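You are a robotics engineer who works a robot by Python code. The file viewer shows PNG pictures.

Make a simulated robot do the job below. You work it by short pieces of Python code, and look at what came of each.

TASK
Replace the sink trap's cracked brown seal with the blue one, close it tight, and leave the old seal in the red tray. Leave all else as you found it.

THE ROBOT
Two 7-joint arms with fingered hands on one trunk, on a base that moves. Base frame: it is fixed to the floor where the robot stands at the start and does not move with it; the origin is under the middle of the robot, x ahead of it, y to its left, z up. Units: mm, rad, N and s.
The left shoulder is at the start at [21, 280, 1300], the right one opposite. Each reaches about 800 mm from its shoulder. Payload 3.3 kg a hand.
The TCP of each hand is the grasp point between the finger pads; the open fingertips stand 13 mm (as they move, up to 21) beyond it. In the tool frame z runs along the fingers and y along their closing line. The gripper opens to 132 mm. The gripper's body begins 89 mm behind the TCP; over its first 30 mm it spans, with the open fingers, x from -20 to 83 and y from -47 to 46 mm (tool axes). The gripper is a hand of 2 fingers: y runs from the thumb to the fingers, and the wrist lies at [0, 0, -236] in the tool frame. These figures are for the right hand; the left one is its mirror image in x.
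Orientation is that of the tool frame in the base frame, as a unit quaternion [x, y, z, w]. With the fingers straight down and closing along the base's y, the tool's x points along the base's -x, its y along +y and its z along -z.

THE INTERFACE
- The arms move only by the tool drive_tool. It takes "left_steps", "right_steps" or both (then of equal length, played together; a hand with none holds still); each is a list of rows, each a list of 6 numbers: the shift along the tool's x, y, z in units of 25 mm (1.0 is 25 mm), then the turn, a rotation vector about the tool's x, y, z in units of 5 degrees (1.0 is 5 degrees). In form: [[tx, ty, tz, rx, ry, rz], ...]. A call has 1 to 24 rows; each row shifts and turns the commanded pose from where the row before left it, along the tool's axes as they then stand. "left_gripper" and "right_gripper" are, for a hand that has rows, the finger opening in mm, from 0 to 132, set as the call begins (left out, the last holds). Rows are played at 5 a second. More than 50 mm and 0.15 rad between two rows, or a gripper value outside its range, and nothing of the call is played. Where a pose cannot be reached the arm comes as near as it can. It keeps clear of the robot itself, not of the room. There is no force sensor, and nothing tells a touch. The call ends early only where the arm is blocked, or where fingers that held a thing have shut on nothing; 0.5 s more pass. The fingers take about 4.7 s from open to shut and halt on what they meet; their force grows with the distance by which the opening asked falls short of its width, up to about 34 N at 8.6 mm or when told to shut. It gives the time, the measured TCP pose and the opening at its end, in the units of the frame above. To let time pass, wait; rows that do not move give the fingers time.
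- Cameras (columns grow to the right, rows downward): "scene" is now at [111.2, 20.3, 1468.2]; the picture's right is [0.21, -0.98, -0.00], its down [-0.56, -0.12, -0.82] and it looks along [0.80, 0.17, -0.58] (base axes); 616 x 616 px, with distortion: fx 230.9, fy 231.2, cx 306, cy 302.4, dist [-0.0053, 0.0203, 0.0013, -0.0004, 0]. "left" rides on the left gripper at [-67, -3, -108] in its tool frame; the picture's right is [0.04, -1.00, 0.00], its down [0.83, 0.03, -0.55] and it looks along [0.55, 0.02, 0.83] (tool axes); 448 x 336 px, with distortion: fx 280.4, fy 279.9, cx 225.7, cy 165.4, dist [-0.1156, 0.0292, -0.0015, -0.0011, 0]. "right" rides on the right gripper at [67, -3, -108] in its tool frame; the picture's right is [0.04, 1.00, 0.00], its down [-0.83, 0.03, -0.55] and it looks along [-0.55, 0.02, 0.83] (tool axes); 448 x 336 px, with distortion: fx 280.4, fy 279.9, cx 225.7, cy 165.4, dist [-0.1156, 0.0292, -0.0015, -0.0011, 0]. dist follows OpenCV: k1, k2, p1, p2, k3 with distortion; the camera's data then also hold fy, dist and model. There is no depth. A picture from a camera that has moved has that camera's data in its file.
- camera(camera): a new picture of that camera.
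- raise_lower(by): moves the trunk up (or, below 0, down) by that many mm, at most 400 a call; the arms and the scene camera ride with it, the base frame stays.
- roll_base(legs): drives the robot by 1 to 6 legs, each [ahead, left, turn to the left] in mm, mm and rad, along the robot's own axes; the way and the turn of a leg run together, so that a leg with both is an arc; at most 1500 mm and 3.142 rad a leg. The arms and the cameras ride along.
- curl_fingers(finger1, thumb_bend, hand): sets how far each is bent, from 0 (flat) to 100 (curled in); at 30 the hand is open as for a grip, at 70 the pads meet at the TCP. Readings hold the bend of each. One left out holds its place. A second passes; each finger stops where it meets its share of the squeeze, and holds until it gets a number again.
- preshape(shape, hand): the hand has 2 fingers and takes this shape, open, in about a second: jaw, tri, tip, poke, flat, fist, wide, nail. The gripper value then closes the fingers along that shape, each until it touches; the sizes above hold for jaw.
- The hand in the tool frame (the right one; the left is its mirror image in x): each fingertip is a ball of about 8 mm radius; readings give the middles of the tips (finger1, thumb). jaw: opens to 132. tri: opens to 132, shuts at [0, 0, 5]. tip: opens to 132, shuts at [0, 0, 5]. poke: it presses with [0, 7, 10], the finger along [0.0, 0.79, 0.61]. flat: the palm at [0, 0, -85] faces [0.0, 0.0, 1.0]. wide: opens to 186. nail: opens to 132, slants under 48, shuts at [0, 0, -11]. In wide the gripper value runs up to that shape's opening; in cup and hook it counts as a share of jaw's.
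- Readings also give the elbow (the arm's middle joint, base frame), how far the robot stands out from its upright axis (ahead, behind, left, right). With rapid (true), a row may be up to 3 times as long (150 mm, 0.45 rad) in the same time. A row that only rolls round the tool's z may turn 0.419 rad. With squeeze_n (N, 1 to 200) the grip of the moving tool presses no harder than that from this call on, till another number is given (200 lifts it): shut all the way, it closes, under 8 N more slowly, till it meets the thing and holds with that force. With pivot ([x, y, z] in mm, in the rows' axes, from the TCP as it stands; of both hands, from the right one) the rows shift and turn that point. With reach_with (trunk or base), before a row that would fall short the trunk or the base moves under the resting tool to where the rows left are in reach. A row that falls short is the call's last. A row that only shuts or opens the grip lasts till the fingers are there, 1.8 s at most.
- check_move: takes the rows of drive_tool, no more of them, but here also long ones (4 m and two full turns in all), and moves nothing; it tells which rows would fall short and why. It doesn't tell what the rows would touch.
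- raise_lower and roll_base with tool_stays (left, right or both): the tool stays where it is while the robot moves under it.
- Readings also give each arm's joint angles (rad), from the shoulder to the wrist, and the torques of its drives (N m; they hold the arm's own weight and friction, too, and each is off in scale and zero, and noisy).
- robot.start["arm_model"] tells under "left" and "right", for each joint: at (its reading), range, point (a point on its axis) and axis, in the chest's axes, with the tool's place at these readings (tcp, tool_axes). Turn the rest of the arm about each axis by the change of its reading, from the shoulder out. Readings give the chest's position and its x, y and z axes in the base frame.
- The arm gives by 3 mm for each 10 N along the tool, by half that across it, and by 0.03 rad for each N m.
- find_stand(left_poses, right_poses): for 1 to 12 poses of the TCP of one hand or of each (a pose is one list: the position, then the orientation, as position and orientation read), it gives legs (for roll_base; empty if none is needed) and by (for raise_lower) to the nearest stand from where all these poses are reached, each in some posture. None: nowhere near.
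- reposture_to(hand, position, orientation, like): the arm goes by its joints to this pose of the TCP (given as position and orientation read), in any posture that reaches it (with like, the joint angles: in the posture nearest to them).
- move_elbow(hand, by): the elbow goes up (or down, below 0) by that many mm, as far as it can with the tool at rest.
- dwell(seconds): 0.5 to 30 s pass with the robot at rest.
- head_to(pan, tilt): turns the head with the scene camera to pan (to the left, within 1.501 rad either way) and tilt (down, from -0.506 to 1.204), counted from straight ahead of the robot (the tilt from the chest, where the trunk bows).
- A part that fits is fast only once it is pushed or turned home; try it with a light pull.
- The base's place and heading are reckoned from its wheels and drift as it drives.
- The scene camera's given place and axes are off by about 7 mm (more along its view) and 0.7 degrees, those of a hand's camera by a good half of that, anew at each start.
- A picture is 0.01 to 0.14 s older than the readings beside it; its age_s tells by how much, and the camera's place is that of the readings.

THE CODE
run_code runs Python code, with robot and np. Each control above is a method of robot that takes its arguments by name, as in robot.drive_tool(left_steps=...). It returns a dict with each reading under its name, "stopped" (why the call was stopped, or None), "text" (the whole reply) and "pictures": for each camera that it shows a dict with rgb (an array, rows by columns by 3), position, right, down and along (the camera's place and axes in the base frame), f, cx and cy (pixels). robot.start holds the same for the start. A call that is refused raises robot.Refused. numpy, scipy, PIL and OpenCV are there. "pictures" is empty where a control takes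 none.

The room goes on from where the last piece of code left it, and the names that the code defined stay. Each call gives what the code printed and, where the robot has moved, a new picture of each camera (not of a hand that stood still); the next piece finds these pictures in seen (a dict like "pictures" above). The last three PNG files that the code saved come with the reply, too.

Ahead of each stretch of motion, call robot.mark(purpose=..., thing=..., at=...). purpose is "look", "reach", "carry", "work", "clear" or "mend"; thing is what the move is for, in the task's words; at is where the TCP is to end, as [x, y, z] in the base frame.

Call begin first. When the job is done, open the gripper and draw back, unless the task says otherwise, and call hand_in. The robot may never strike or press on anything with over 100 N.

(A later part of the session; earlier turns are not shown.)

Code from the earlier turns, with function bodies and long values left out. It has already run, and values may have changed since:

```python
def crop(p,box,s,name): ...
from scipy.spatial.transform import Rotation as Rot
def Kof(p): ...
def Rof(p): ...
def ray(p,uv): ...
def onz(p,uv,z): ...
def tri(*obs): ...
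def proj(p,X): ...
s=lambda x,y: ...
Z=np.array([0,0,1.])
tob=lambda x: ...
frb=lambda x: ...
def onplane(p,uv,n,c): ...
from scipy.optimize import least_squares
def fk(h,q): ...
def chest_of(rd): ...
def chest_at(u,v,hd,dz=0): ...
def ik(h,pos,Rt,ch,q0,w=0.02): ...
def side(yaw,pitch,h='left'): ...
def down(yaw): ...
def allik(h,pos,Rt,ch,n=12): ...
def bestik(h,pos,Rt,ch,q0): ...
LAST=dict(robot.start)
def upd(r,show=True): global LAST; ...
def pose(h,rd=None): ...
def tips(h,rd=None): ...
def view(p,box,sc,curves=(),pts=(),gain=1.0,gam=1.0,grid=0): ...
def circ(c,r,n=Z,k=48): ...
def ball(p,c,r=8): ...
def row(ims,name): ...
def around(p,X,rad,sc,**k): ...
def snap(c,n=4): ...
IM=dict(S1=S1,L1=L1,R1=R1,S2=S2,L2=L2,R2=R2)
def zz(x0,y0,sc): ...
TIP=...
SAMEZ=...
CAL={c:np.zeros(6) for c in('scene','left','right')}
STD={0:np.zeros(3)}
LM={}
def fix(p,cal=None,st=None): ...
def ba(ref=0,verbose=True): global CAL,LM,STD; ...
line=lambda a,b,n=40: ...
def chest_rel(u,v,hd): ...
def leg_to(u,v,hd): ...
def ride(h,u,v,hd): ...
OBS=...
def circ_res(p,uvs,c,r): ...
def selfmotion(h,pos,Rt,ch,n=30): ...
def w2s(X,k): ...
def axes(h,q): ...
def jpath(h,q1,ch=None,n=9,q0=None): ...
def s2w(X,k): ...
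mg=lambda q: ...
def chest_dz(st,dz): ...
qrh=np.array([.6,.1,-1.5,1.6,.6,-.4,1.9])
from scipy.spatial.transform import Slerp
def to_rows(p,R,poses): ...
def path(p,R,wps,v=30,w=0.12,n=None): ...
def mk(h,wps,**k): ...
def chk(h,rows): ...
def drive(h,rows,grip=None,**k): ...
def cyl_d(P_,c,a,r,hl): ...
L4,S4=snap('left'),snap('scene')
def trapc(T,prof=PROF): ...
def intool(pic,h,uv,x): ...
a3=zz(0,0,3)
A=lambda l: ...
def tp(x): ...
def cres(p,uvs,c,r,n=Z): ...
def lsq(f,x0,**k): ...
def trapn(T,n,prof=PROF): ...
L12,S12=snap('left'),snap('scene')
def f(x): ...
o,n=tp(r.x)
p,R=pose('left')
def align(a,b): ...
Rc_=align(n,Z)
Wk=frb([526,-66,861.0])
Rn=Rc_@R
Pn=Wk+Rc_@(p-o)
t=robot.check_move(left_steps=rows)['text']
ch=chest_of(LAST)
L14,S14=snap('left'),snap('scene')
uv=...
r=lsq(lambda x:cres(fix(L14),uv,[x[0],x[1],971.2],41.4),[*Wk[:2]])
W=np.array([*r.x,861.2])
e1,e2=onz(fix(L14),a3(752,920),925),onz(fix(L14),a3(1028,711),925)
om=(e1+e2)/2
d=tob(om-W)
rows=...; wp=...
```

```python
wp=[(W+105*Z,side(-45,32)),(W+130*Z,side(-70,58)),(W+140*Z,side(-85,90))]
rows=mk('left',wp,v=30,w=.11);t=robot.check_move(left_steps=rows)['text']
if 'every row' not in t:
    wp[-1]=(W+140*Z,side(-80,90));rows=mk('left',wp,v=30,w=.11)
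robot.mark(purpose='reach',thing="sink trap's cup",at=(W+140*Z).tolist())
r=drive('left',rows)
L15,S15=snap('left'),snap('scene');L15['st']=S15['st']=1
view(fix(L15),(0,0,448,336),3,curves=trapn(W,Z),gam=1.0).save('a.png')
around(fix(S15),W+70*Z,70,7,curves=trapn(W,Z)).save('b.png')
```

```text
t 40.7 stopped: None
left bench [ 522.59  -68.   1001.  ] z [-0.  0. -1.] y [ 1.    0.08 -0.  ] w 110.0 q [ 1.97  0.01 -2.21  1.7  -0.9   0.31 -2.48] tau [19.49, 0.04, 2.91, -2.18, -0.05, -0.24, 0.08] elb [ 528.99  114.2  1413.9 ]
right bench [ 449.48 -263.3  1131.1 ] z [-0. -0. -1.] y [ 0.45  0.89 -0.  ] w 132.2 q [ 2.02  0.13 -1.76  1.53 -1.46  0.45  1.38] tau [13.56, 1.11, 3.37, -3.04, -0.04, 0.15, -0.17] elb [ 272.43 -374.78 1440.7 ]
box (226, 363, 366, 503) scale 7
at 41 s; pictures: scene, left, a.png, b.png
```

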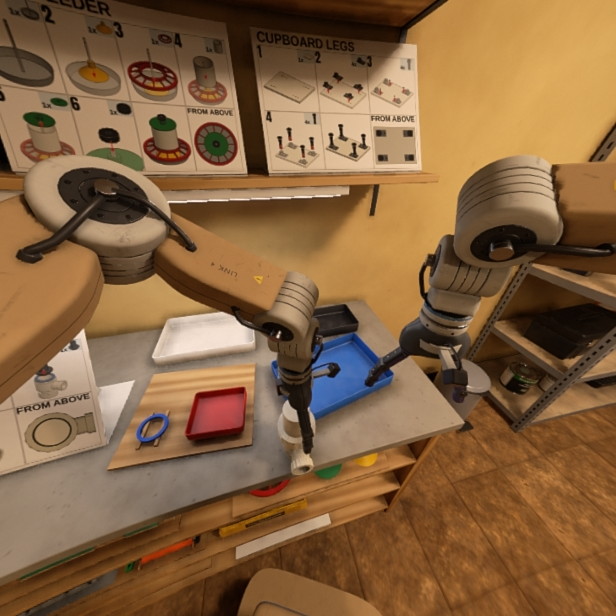

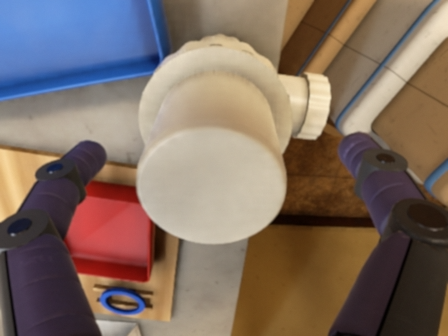

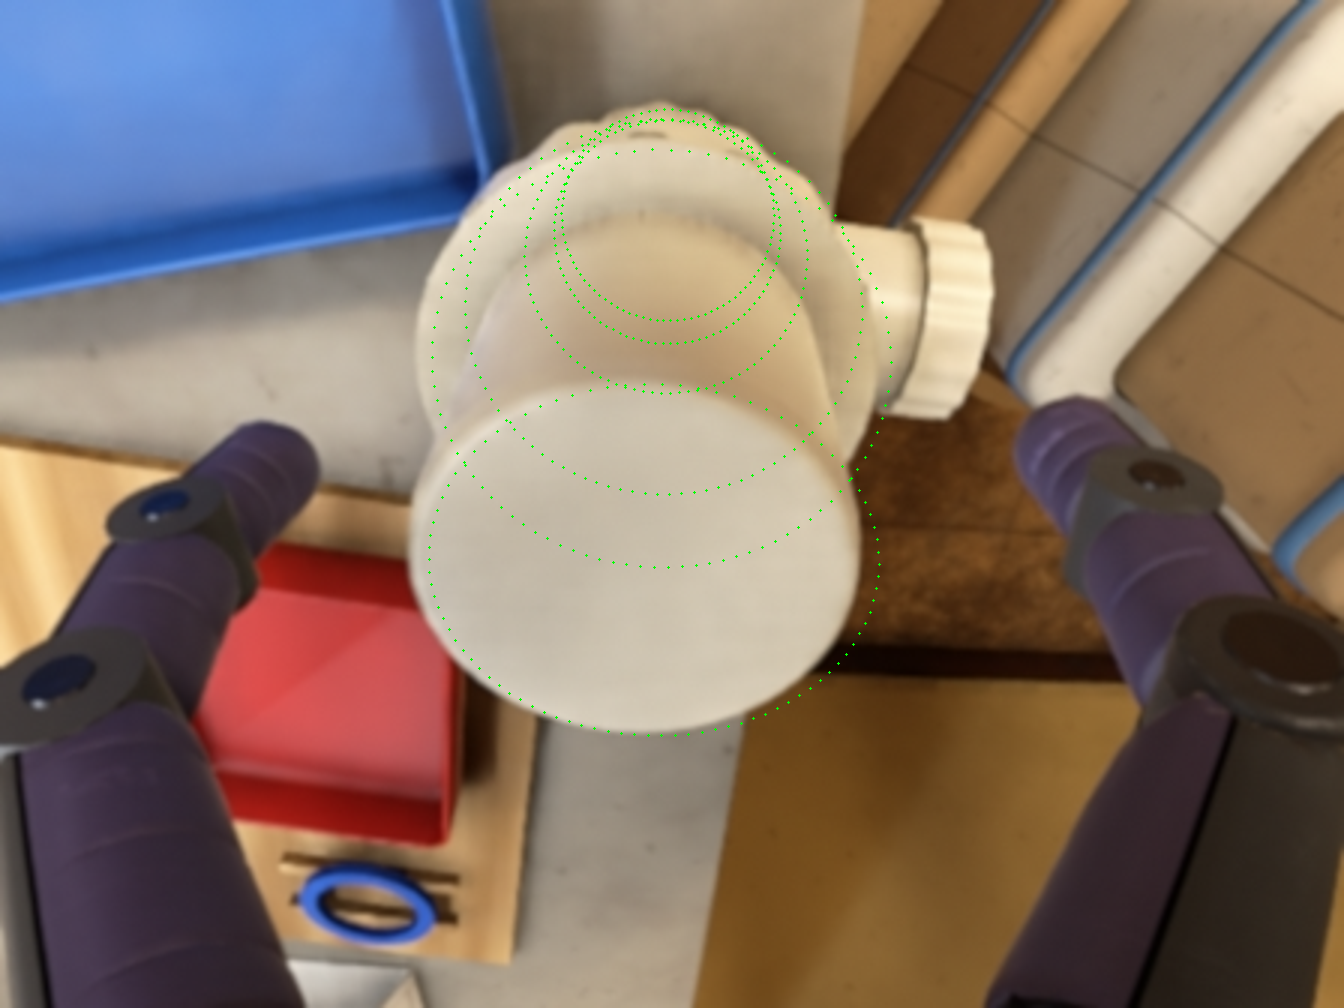

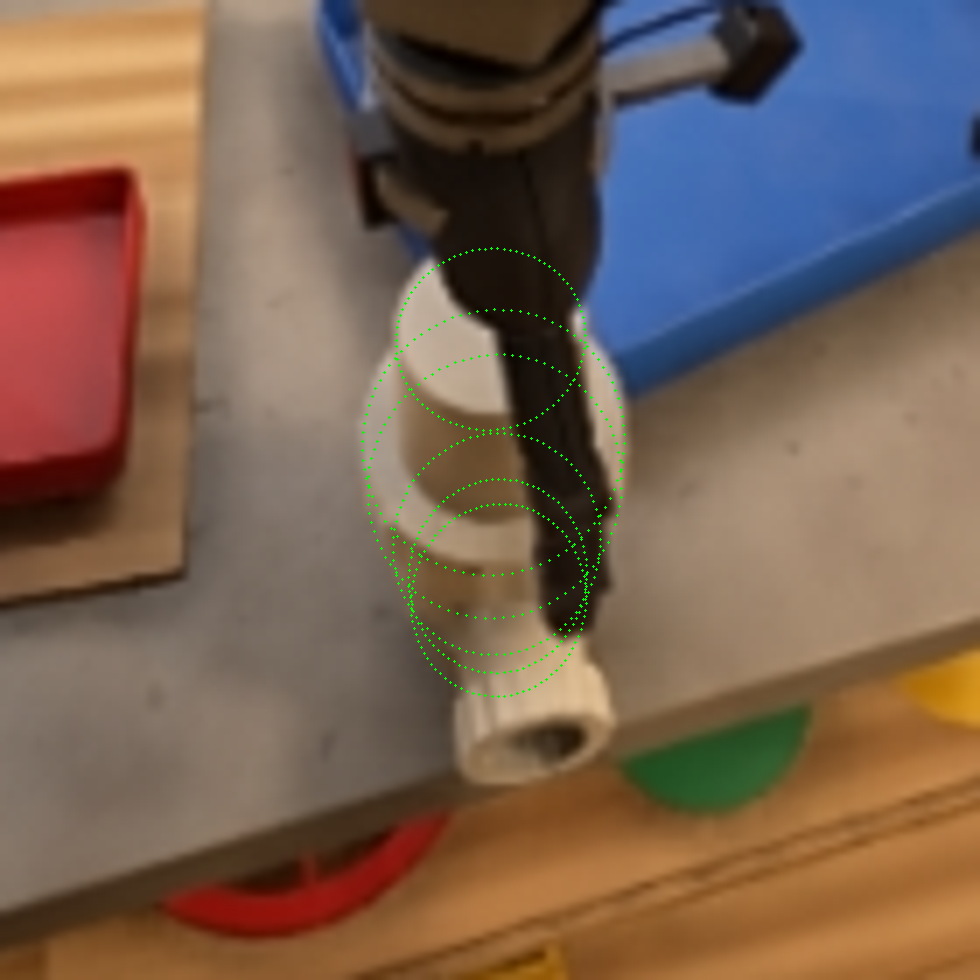

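```python
ob=[(A([(409,555),(430,470),(510,405),(630,380),(750,402),(830,465),(862,555),(835,640),(750,708),(630,733),(520,710),(435,635)]),166,28.2),(A([(415,335),(440,255),(520,175),(640,141),(760,172),(840,245),(878,350)]),110,41.4)]
r=lsq(lambda x:np.concatenate([cres(fix(L15),uv,[x[0],x[1],x[2]+z],r_) for uv,z,r_ in ob]),W);print(tob(r.x),np.abs(r.fun).max());W=np.array([*r.x[:2],861.2])
s15=zz(226,363,7);d=tob(onz(fix(S15),s15(540,740),923)-W);print(d,np.degrees(np.arctan2(d[1],d[0])))
A2=30;Rh=side(A2,5,'right');Ph=W+62.5*Z-3*Rh[:,2];preh=Ph-105*Rh[:,2]
ch=chest_of(LAST);o=bestik('right',preh,Rh,ch,qrh);print(*o);jpath('right',o[0])
p,R=pose('right');sl=Slerp([0,1],Rot.from_matrix([R,Rh]))
for mid in ([420,-270,1030],[440,-330,1000],[380,-250,980]):
    rows=mk('right',[(frb(mid),sl(.55).as_matrix()),(preh,Rh)],v=35,w=.135);chk('right',rows)
```

```text
[525.63 -68.47 861.27] 1.3681818114866486
[-69.76   3.24  61.8 ] 177.34461937578146
[-0.08  0.42 -0.82  1.7  -0.13  0.18  1.76] 0.0 0.0 [  -8.3  -331.47 1045.03] [ 228.55 -239.98  953.66]
  tcp [ 445. -260. 1135.] elb [ 272. -375. 1442.] wr [ 444. -260. 1371.]
  tcp [ 439. -176. 1078.] elb [ 286. -393. 1372.] wr [ 451. -250. 1302.]
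  tcp [ 428.  -98. 1051.] elb [ 284. -404. 1299.] wr [ 446. -239. 1239.]
  tcp [ 424.  -37. 1047.] elb [ 265. -406. 1228.] wr [ 433. -230. 1183.]
  tcp [ 431.   -3. 1052.] elb [ 231. -401. 1164.] wr [ 412. -225. 1131.]
  tcp [ 445.    1. 1052.] elb [ 183. -389. 1110.] wr [ 382. -225. 1082.]
  tcp [ 459.  -22. 1033.] elb [ 124. -372. 1071.] wr [ 343. -228. 1035.]
  tcp [459. -66. 992.] elb [  59. -352. 1049.] wr [ 292. -233.  991.]
  tcp [ 432. -122.  933.] elb [  -8. -331. 1045.] wr [ 229. -240.  954.]
19 rows: every row is in reach
right fingertips at the last pose, as now bent (base frame): [[402.0, -308.0, 934.0], [367.0, -164.0, 935.0]]
19 rows: every row is in reach
right fingertips at the last pose, as now bent (base frame): [[402.0, -308.0, 934.0], [367.0, -164.0, 935.0]]
19 rows: every row is in reach
right fingertips at the last pose, as now bent (base frame): [[402.0, -308.0, 934.0], [367.0, -164.0, 934.0]]
at 41 s; pictures: scene
```

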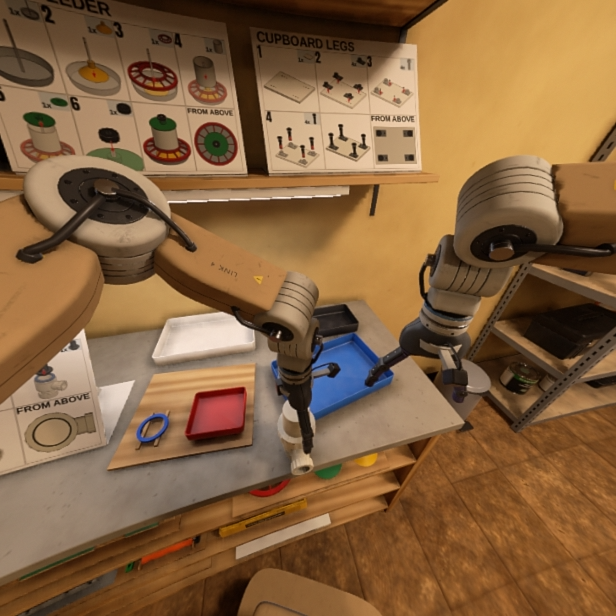

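```python
def handpts(h,p,R,w=132):
    t=w/2+8;sx=1 if h=='right' else -1
    L=[[0,s_*t,5] for s_ in(1,-1)]+[[0,s_*(t*.45+35),-19] for s_ in(1,-1)]+[[0,s_*60,-50] for s_ in(1,-1)]+[[0,s_*40,-95] for s_ in(1,-1)]+[[sx*75,0,-112],[0,0,-160],[0,0,-236]]
    return p+np.array(L)@R.T
p,R=pose('right');wpR=[(frb([425,-275,1040]),sl(.45).as_matrix()),(frb([420,-185,955]),sl(.88).as_matrix()),(preh,Rh)]
pr=path(p,R,wpR,v=35,w=.135)
obst=np.vstack([handpts('left',*pose('left')),[W+62*Z+frb([76*np.cos(a),76*np.sin(a),0]) for a in np.radians([177,195,210])]])
print([int(np.linalg.norm(handpts('right',a,b,115)[:,None]-obst,axis=2).min()) for a,b in pr])
robot.mark(purpose='reach',thing="sink trap's cup",at=(W+140*Z).tolist())
Rl=down(-103)
rows=mk('left',[(W+140*Z+0.5*Rl[:,1],Rl)],w=.12);chk('left',rows)
r=drive('left',rows,75)
r=drive('left',[[0]*6]*2,0)
print(LAST['left_fingertips'])
L16=snap('left');L16['st']=1
view(fix(L16),(0,0,448,336),3,curves=trapn(W,Z)).save('a.png')
```

```text
[82, 87, 92, 98, 105, 112, 121, 130, 140, 148, 154, 159, 144, 125, 107, 91, 75, 57, 46]
4 rows: every row is in reach
left fingertips at the last pose, as now bent (base frame): [[541.0, -244.0, 997.0], [430.0, -182.0, 997.0]]
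t 42.0 stopped: None
left bench [ 526.07  -68.86 1001.  ] z [ 0.  0. -1.] y [ 0.97 -0.22  0.  ] w 70.4 q [ 2.   -0.02 -2.25  1.7  -0.84  0.33 -2.78] tau [18.8, 0.37, 2.57, -2.92, -0.03, -0.07, -0.02] elb [ 523.59  107.72 1421.4 ]
right bench [ 449.35 -263.55 1131.  ] z [-0. -0. -1.] y [ 0.45  0.89 -0.  ] w 132.2 q [ 2.02  0.13 -1.76  1.53 -1.46  0.45  1.38] tau [14.1, -0.02, 3.4, -2.07, -0.02, 0.17, -0.23] elb [ 272.43 -374.78 1440.7 ]
t 43.3 stopped: None
left bench [ 526.37  -68.46 1001.1 ] z [ 0.  0. -1.] y [ 0.98 -0.22  0.  ] w 51.8 q [ 2.   -0.02 -2.25  1.7  -0.84  0.33 -2.78] tau [20.3, 0.44, 2.74, -2.71, -0.1, -0.33, 0.09] elb [ 525.84  108.59 1423.3 ]
right bench [ 449.44 -263.52 1131.  ] z [-0. -0. -1.] y [ 0.45  0.89 -0.  ] w 132.2 q [ 2.02  0.13 -1.76  1.53 -1.46  0.45  1.38] tau [14.05, 0.99, 3.99, -2.6, -0.11, 0.14, -0.21] elb [ 272.43 -374.78 1440.7 ]
[[-0.7, 34.7, 4.7], [0.4, -33.3, 4.3]]
at 43 s; pictures: scene, left, a.png
```

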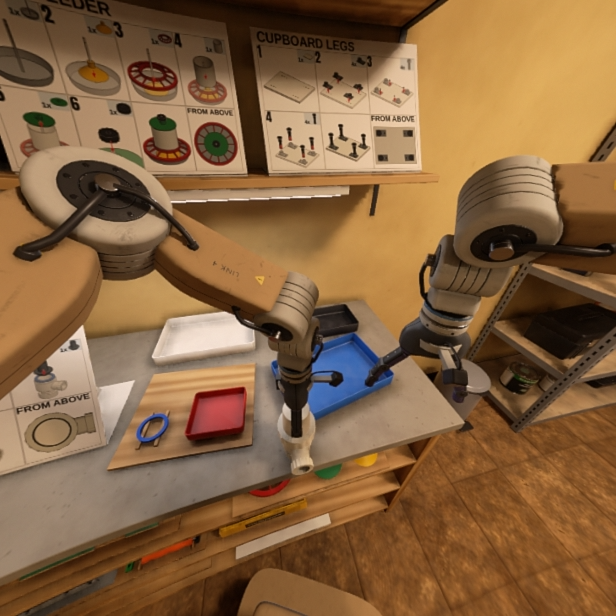

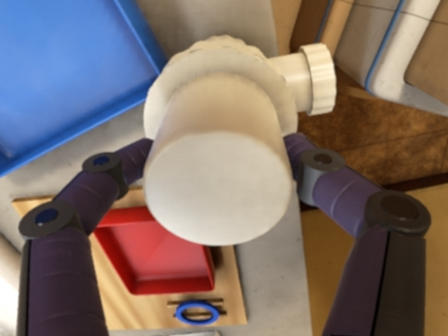

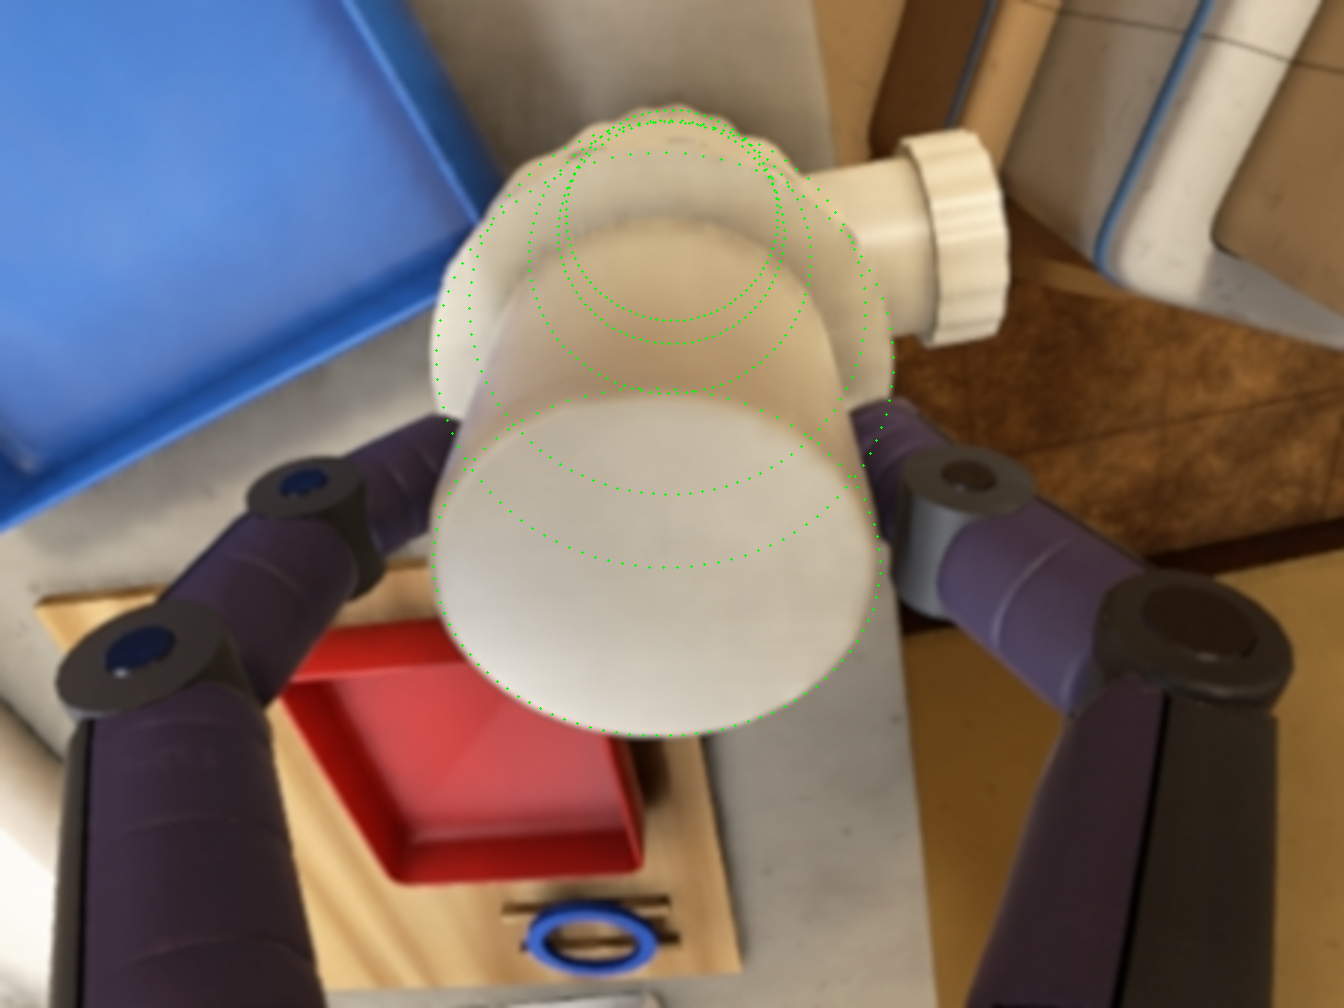

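```python
A2=27;Rh=side(A2,5,'right');Ph=W+62.5*Z-3*Rh[:,2];preh=Ph-105*Rh[:,2]
p,R=pose('right');sl=Slerp([0,1],Rot.from_matrix([R,Rh]))
rr=mk('right',[(frb([425,-275,1040]),sl(.45).as_matrix()),(frb([418,-180,955]),sl(.88).as_matrix()),(preh,Rh)],v=35,w=.135)
lr=[[0,0,0,0,0,-1.]]*6+[[0]*6]*(len(rr)-6)
robot.mark(purpose='reach',thing="sink trap's body",at=Ph.tolist())
r=upd(robot.drive_tool(left_steps=lr,right_steps=rr,right_gripper=112))
L17,R17,S17=snap('left'),snap('right'),snap('scene');L17['st']=R17['st']=S17['st']=1
view(fix(L17),(0,0,448,336),3,curves=trapn(W,Z)).save('a.png')
view(fix(R17),(0,0,448,336),3,curves=trapn(W,Z),gam=.8).save('b.png')
```

```text
t 48.5 stopped: None
left bench [ 526.9   -68.51 1002.7 ] z [-0. -0. -1.] y [ 0.96  0.29 -0.  ] w 51.7 q [ 1.95  0.02 -2.17  1.68 -0.94  0.3  -2.3 ] tau [21.07, 0.35, 2.83, -3.14, -0.1, -0.15, 0.04] elb [ 532.37  117.27 1408.5 ]
right bench [ 430.73 -115.54  932.3 ] z [ 0.89  0.45 -0.09] y [ 0.46 -0.89  0.  ] w 110.1 q [ 0.27  0.53 -1.53  1.71  0.54  0.09  2.  ] tau [3.76, -1.62, 1.77, 1.78, 0.91, 1.17, -0.25] elb [  45.92 -387.14 1064.4 ]
at 49 s; pictures: scene, right, left, a.png, b.png
```

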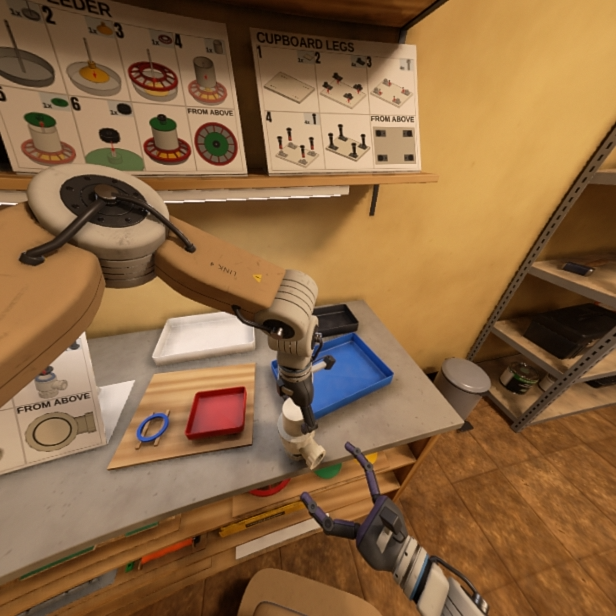

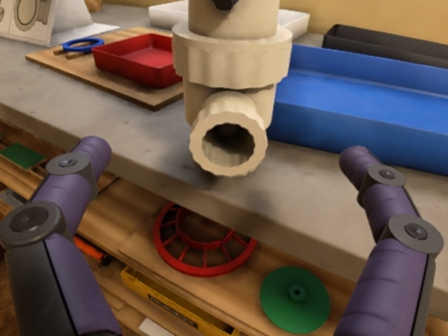

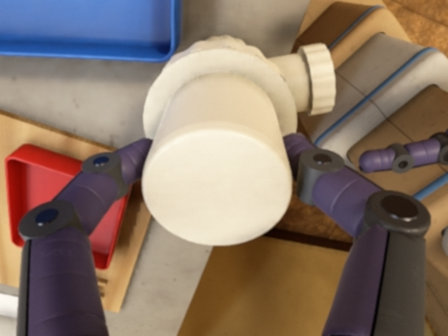

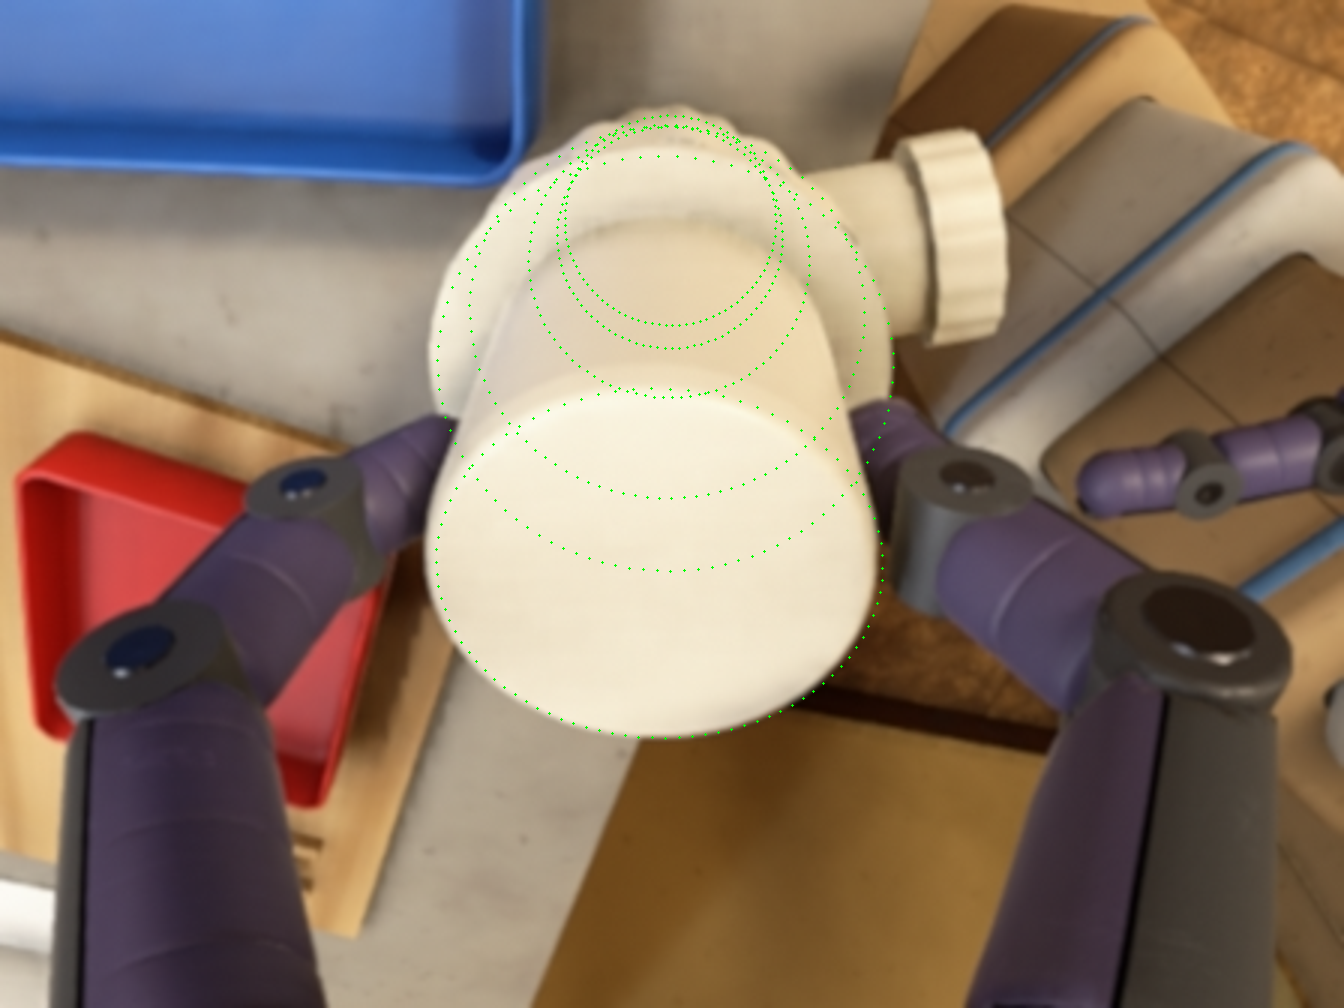

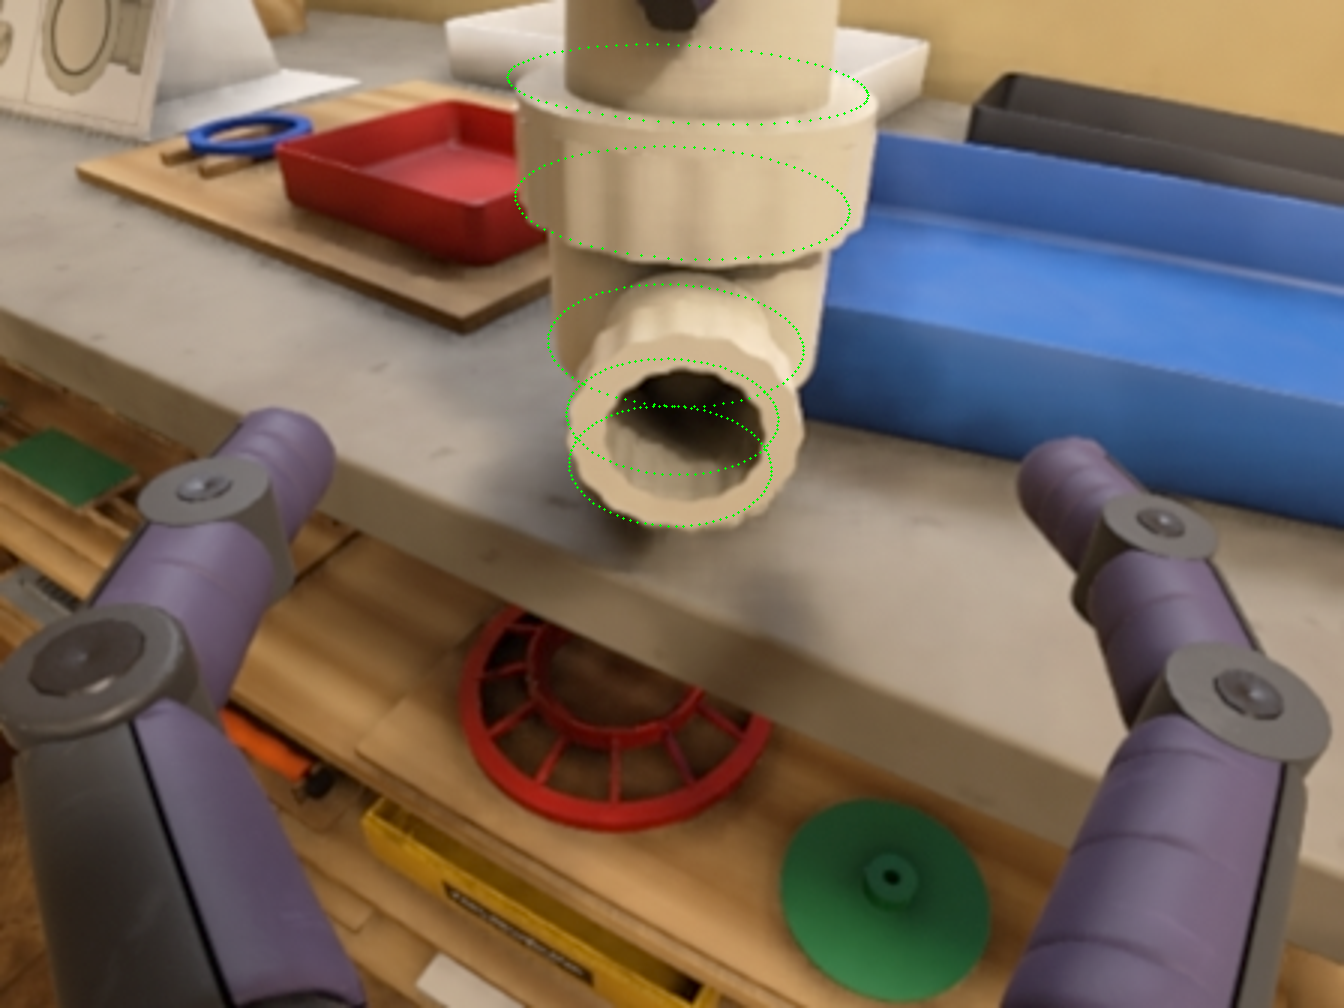

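```python
IM.update(L4=L4,S4=S4,L14=L14,L15=L15,L16=L16,L17=L17,R17=R17,S15=S15)
s4=zz(50,330,6)
OBS=[o for o in OBS if o[0] not in('trap_top','trap_base')]
OBS+=[('board_fl','L15',a3(509,964)),('ring','L15',a3(368,905)),('board_fl','L16',a3(741,973)),('board_br','L16',a3(35,604)),('ring','L16',a3(591,939)),('board_fl','L17',a3(357,937)),
('board_fr','R17',a3(464,319)),('board_fl','R17',a3(76,167)),('ring','R17',a3(250,134)),('sign_fr','R17',a3(150,136)),('foot','R17',a3(362,81)),('foot','L4',a3(505,929)),
('board_fl','S4',s4(108,678)),('board_bl','S4',s4(506,87)),('board_br','S4',s4(1198,27)),('board_fr','S4',s4(1160,518)),('foot','S4',s4(376,121)),('ring','S4',s4(462,409)),('sign_fr','S4',s4(133,521)),
('board_br','L14',a3(90,231)),('board_fr','S15',s15(183,571))]
TIP+=[('L17','right',1,a3(1112,483)),('R17','right',1,a3(281,460)),('R17','right',0,a3(1072,488)),('L15','left',0,a3(265,473)),('L15','left',1,a3(1069,448))]
def ba2(verbose=True):
    global CAL,STD,LM
    names=sorted({o[0] for o in OBS});cams=list(CAL);ims=list(IM);ni=len(ims)
    X0=[LM[n] if n in LM else tri(*[(fix(IM[i]),uv) for m,i,uv in OBS if m==n])[0] for n in names]
    x0=np.r_[np.concatenate([CAL[c] for c in cams]),STD[0],np.zeros(6*ni),np.ravel(X0)]
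    def un(x): return {c:x[6*i:6*i+6] for i,c in enumerate(cams)},{0:x[18:21],1:np.zeros(3)},dict(zip(ims,x[21:21+6*ni].reshape(-1,6))),dict(zip(names,x[21+6*ni:].reshape(-1,3)))
    def f(x,lab=False):
        cal,st,nz,X=un(x);res=[];L=[]
        FP={k:fix(p,{p['cam']:cal[p['cam']]+nz[k]},st[p['st']]) for k,p in IM.items()}
        for k,p in IM.items():
            o=[a for a in OBS if a[1]==k]
            if o:
                e=proj(FP[k],[X[a[0]] for a in o])-np.array([a[2] for a in o]);res.append(e.ravel()/0.5);L+=[(a[0],k,b) for a,b in zip(o,e)]
            res.append(nz[k]/[.7,.7,.7,1.5,1.5,1.5])
        for k,h,i,uv in TIP:
            p=IM[k];own=p['cam']==h;e=proj(fix(p,{p['cam']:cal[p['cam']]+(0 if own else nz[k])}),tips(h,p['rd'])[i])[0]-uv;res.append(e/(1.5 if p['cam']!='scene' else .8));L.append((h+str(i),k,e))
        for g,dz in SAMEZ:
            z=np.array([X[n][2]-d for n,d in zip(g,dz) if n in X]);res.append((z-z.mean())/.7)
        for c in cams: res.append(cal[c]/(np.array([5,5,7,8,8,8.]) if c=='scene' else np.array([2.5,2.5,3.5,4.5,4.5,4.5])))
        res.append(st[0]/[20,20,30])
        return L if lab else np.concatenate(res)
    r=least_squares(f,x0,loss='soft_l1',f_scale=2.,max_nfev=15)
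    CAL,STD,nz,LM=un(r.x)
    if verbose:
        print(CAL,STD)
        for n in names:print(n,tob(LM[n]))
        print([(a,b,c) for a,b,c in f(r.x,True) if np.linalg.norm(c)>1.2])
ba2()
def fitW(pic,ob,x0):
    r=lsq(lambda x:np.concatenate([cres(fix(pic),uv,[x[0],x[1],x[2]+z],r_) for uv,z,r_ in ob]),x0);print(tob(r.x),np.abs(r.fun).max());return r.x
fitW(L15,ob,W)
fitW(L17,[(A([(426,555),(450,470),(530,412),(650,389),(770,415),(845,475),(877,560),(850,645),(765,712),(650,738),(535,714),(452,640)]),166,28.2),(A([(430,340),(455,258),(535,178),(660,146),(775,176),(855,250),(890,350)]),110,41.4)],W)
WR=fitW(R17,[(A([(517,88),(560,53),(560,113),(620,126),(700,132),(780,130),(850,118),(878,100),(842,69)]),110,41.4)],W)
```

```text
{'scene': array([-4.58, -0.77,  5.48,  7.73, 11.8 , -1.19]), 'left': array([ 3.58, -1.56,  2.2 ,  0.36,  0.22, -5.57]), 'right': array([-0.67, -2.03, -3.14, -0.97,  0.1 , -1.23])} {0: array([ -2.26,   0.9 , -14.34]), 1: array([0., 0., 0.])}
bench_fl [494.   866.26 860.91]
board_bl [857.39 327.14 866.02]
board_br [816.25   7.49 865.84]
board_fl [598.67 356.76 866.13]
board_fr [558.81  39.14 866.03]
foot [851.36 379.31 862.6 ]
outlet [960.28 366.15 923.91]
p1hole [ 768.16  732.38 1058.58]
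p2ring [ 767.1   596.27 1059.54]
pabove [690.76 469.47 919.76]
ring [664.2  279.96 877.19]
shelf [ 876.56  890.66 1406.66]
sign_fl [666.71 802.19 862.31]
sign_fr [662.36 382.02 862.16]
sign_tl [ 808.15  791.52 1126.7 ]
sign_tr [ 811.03  379.38 1124.33]
tray_bl [722.93 176.68 896.14]
tray_br [706.58  43.94 896.06]
tray_fl [610.67 189.77 895.99]
tray_fr [594.44  55.86 896.54]
[('tray_fr', 'S3', array([-1.19, -1.11])), ('left0', 'L1', array([-1.38, -1.79])), ('left1', 'L1', array([1.46, 0.5 ])), ('right0', 'R1', array([ 1.39, -0.56])), ('right1', 'R1', array([ 2.08, -1.03])), ('right0', 'R17', array([-2.13, -0.4 ])), ('left0', 'L15', array([ 1.34, -1.68])), ('left1', 'L15', array([-0.99,  1.86]))]
[525.28 -68.09 860.35] 1.540397024295523
[526.57 -68.71 860.99] 2.2889130046474917
[520.95 -71.2  861.51] 1.505519591570923
at 49 s; pictures: none, as the robot has not moved
```

```python
W=frb([526.4,-68.7,861.0])
Ph=W+60.5*Z-3*Rh[:,2]
rr=mk('right',[(Ph,Rh)],v=22)
lr=[[0,0,1.6/25/len(rr),0,0,0]]*len(rr)
r=upd(robot.drive_tool(left_steps=lr,right_steps=rr,right_gripper=92))
R18=snap('right');R18['st']=1
r=drive('right',[[0]*6]*2,0)
print(LAST['right_fingertips'],LAST['left_fingertips'])
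L19,R19=snap('left'),snap('right');L19['st']=R19['st']=1
view(fix(R18),(0,0,448,336),3,curves=trapn(W,Z),gam=.8).save('a.png')
view(fix(R19),(0,0,448,336),3,curves=trapn(W,Z),gam=.8).save('b.png')
```

```text
t 50.2 stopped: None
left bench [ 526.46  -68.43 1002.2 ] z [ 0.   -0.01 -1.  ] y [ 0.96  0.29 -0.  ] w 51.7 q [ 1.95  0.02 -2.17  1.68 -0.94  0.3  -2.3 ] tau [17.51, 0.32, 2.11, -2.04, -0.3, -0.03, -0.03] elb [ 532.37  117.27 1408.5 ]
right bench [521.8  -70.31 923.9 ] z [ 0.89  0.45 -0.09] y [ 0.45 -0.89 -0.01] w 91.0 q [ 0.37  0.23 -1.45  1.37  0.42  0.08  2.08] tau [7.04, -5.32, 1.92, 2.57, 0.89, 0.96, -0.21] elb [ 117.54 -327.38 1048.6 ]
t 52.2 stopped: None
left bench [ 526.17  -69.56 1000.6 ] z [ 0.   -0.01 -1.  ] y [ 0.96  0.29 -0.  ] w 51.7 q [ 1.95  0.02 -2.17  1.68 -0.94  0.3  -2.3 ] tau [17.89, 0.15, 1.97, -2.12, -0.54, -0.05, 0.06] elb [ 532.36  117.99 1408.7 ]
right bench [524.09 -69.22 923.4 ] z [ 0.89  0.45 -0.09] y [ 0.45 -0.89 -0.01] w 63.6 q [ 0.37  0.22 -1.45  1.37  0.42  0.08  2.08] tau [6.26, -5.23, 2.21, 2.09, 1.29, 0.89, -0.2] elb [ 117.24 -326.01 1050.  ]
[[-0.1, 40.2, 4.6], [0.3, -40.1, 4.2]] [[-0.7, 34.7, 4.7], [0.4, -33.3, 4.3]]
at 52 s; pictures: scene, right, a.png, b.png
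```

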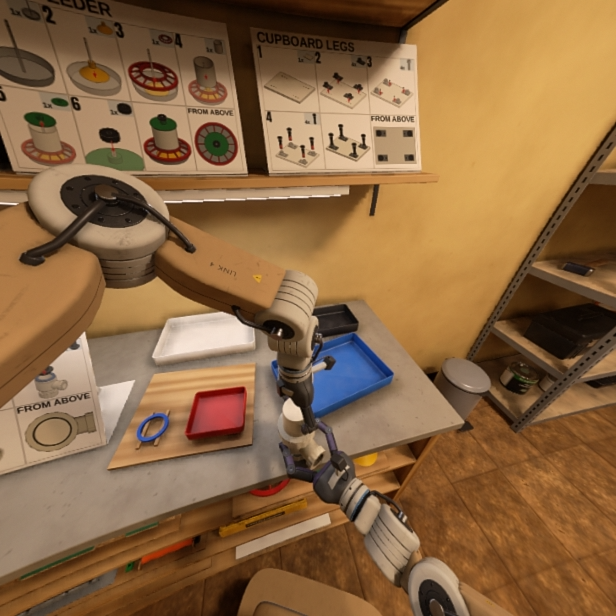

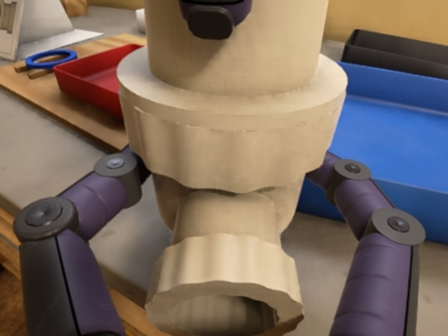

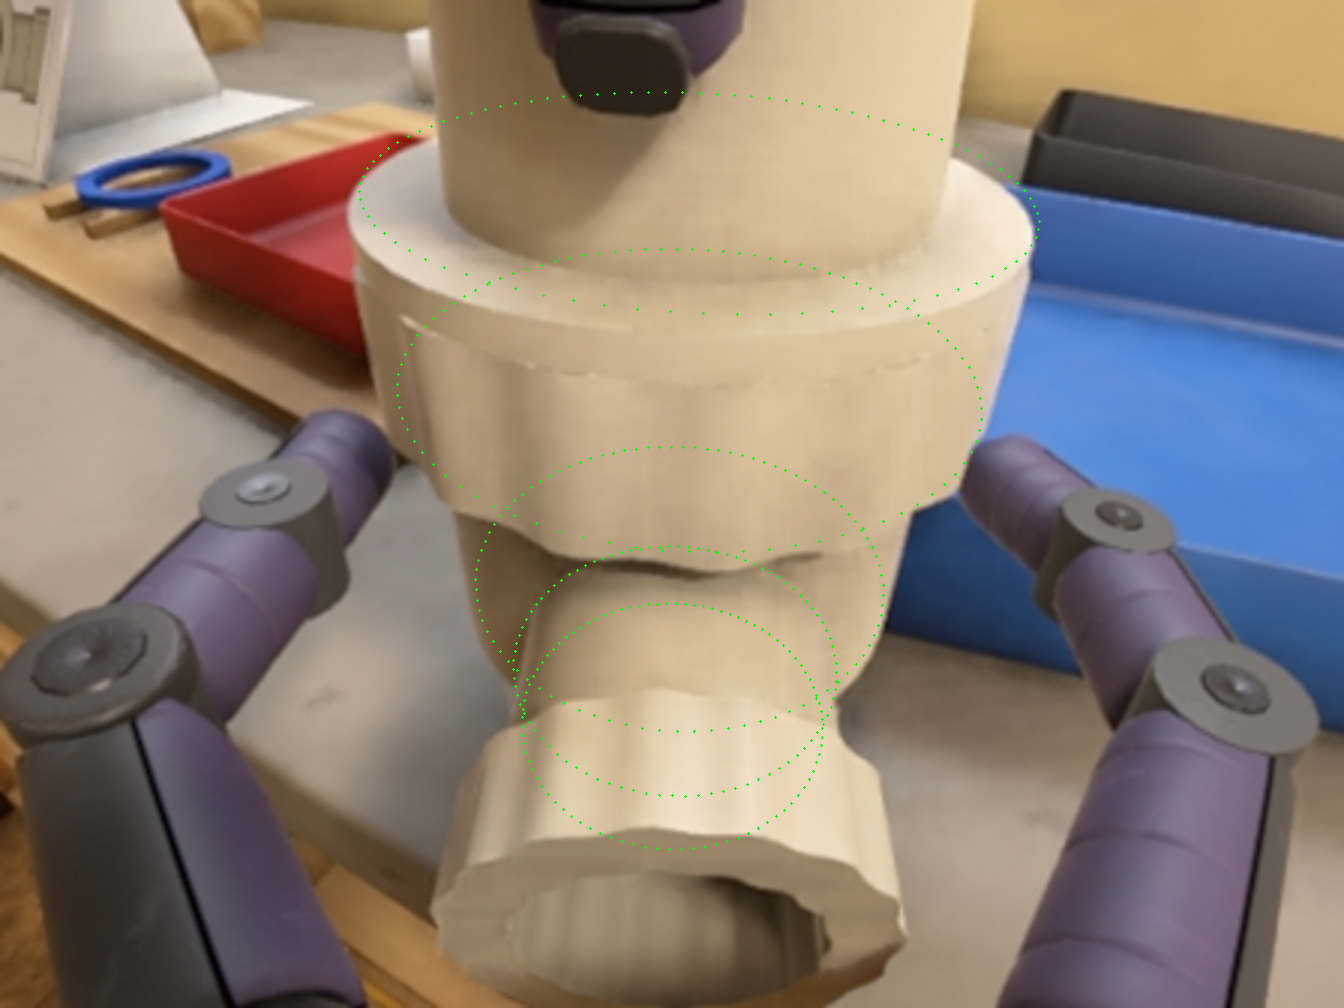

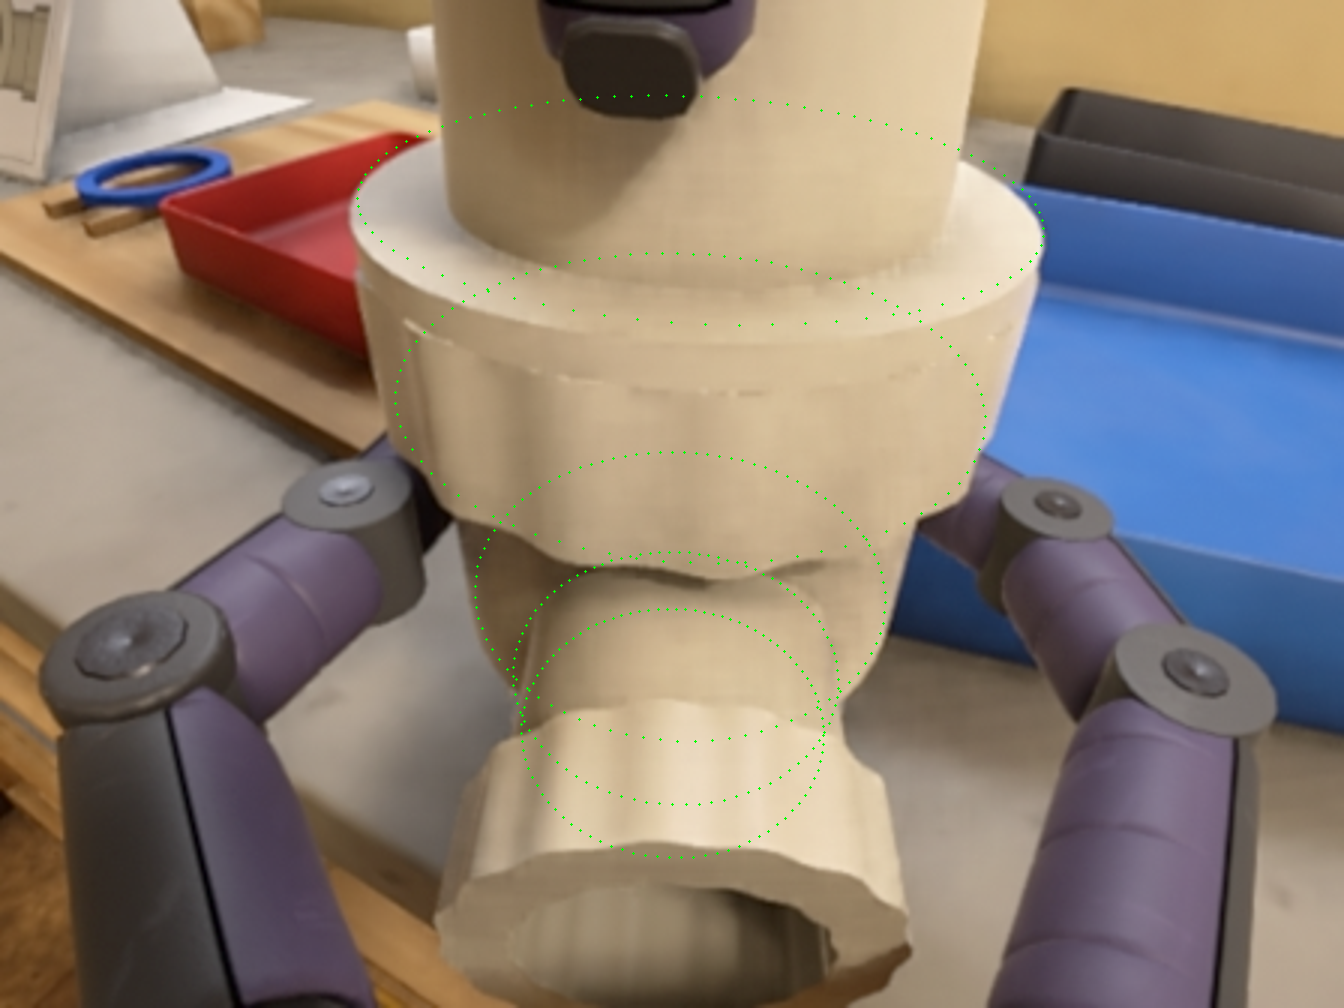

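```python
def yaw_of(h='left',rd=None):
    y=tob(pose(h,rd)[1][:,1]);return np.degrees(np.arctan2(-y[0],y[1]))
robot.mark(purpose='work',thing="sink trap's cup",at=pose('left')[0].tolist())
Y0=yaw_of();print(Y0)
r=drive('left',[[0,0,0,0,0,-a] for a in (1,1.5,2,2.5,3,3,3,2)])
print(yaw_of())
L20,R20=snap('left'),snap('right');L20['st']=R20['st']=1
row([view(L19,(100,0,360,260),2.5),view(L20,(100,0,360,260),2.5)],'a.png')
view(fix(R20),(0,0,448,336),3,curves=trapn(W,Z),gam=.8).save('b.png')
```

```text
-72.91761154800972
t 54.4 stopped: None
left bench [ 526.66  -69.83 1001.1 ] z [ 0. -0. -1.] y [-0.29  0.96 -0.  ] w 51.7 q [ 1.8   0.09 -1.96  1.63 -1.19  0.2  -0.84] tau [17.74, -0.35, 2.08, -1.5, -0.47, 0.02, 0.0] elb [ 545.69  121.57 1373.9 ]
right bench [523.5  -68.98 923.3 ] z [ 0.89  0.45 -0.09] y [ 0.45 -0.89 -0.  ] w 63.8 q [ 0.37  0.22 -1.45  1.36  0.42  0.08  2.08] tau [8.05, -5.2, 2.42, 1.87, 1.59, 0.86, -0.17] elb [ 119.15 -325.76 1049.2 ]
16.73036563157561
at 54 s; pictures: scene, left, a.png, b.png
```

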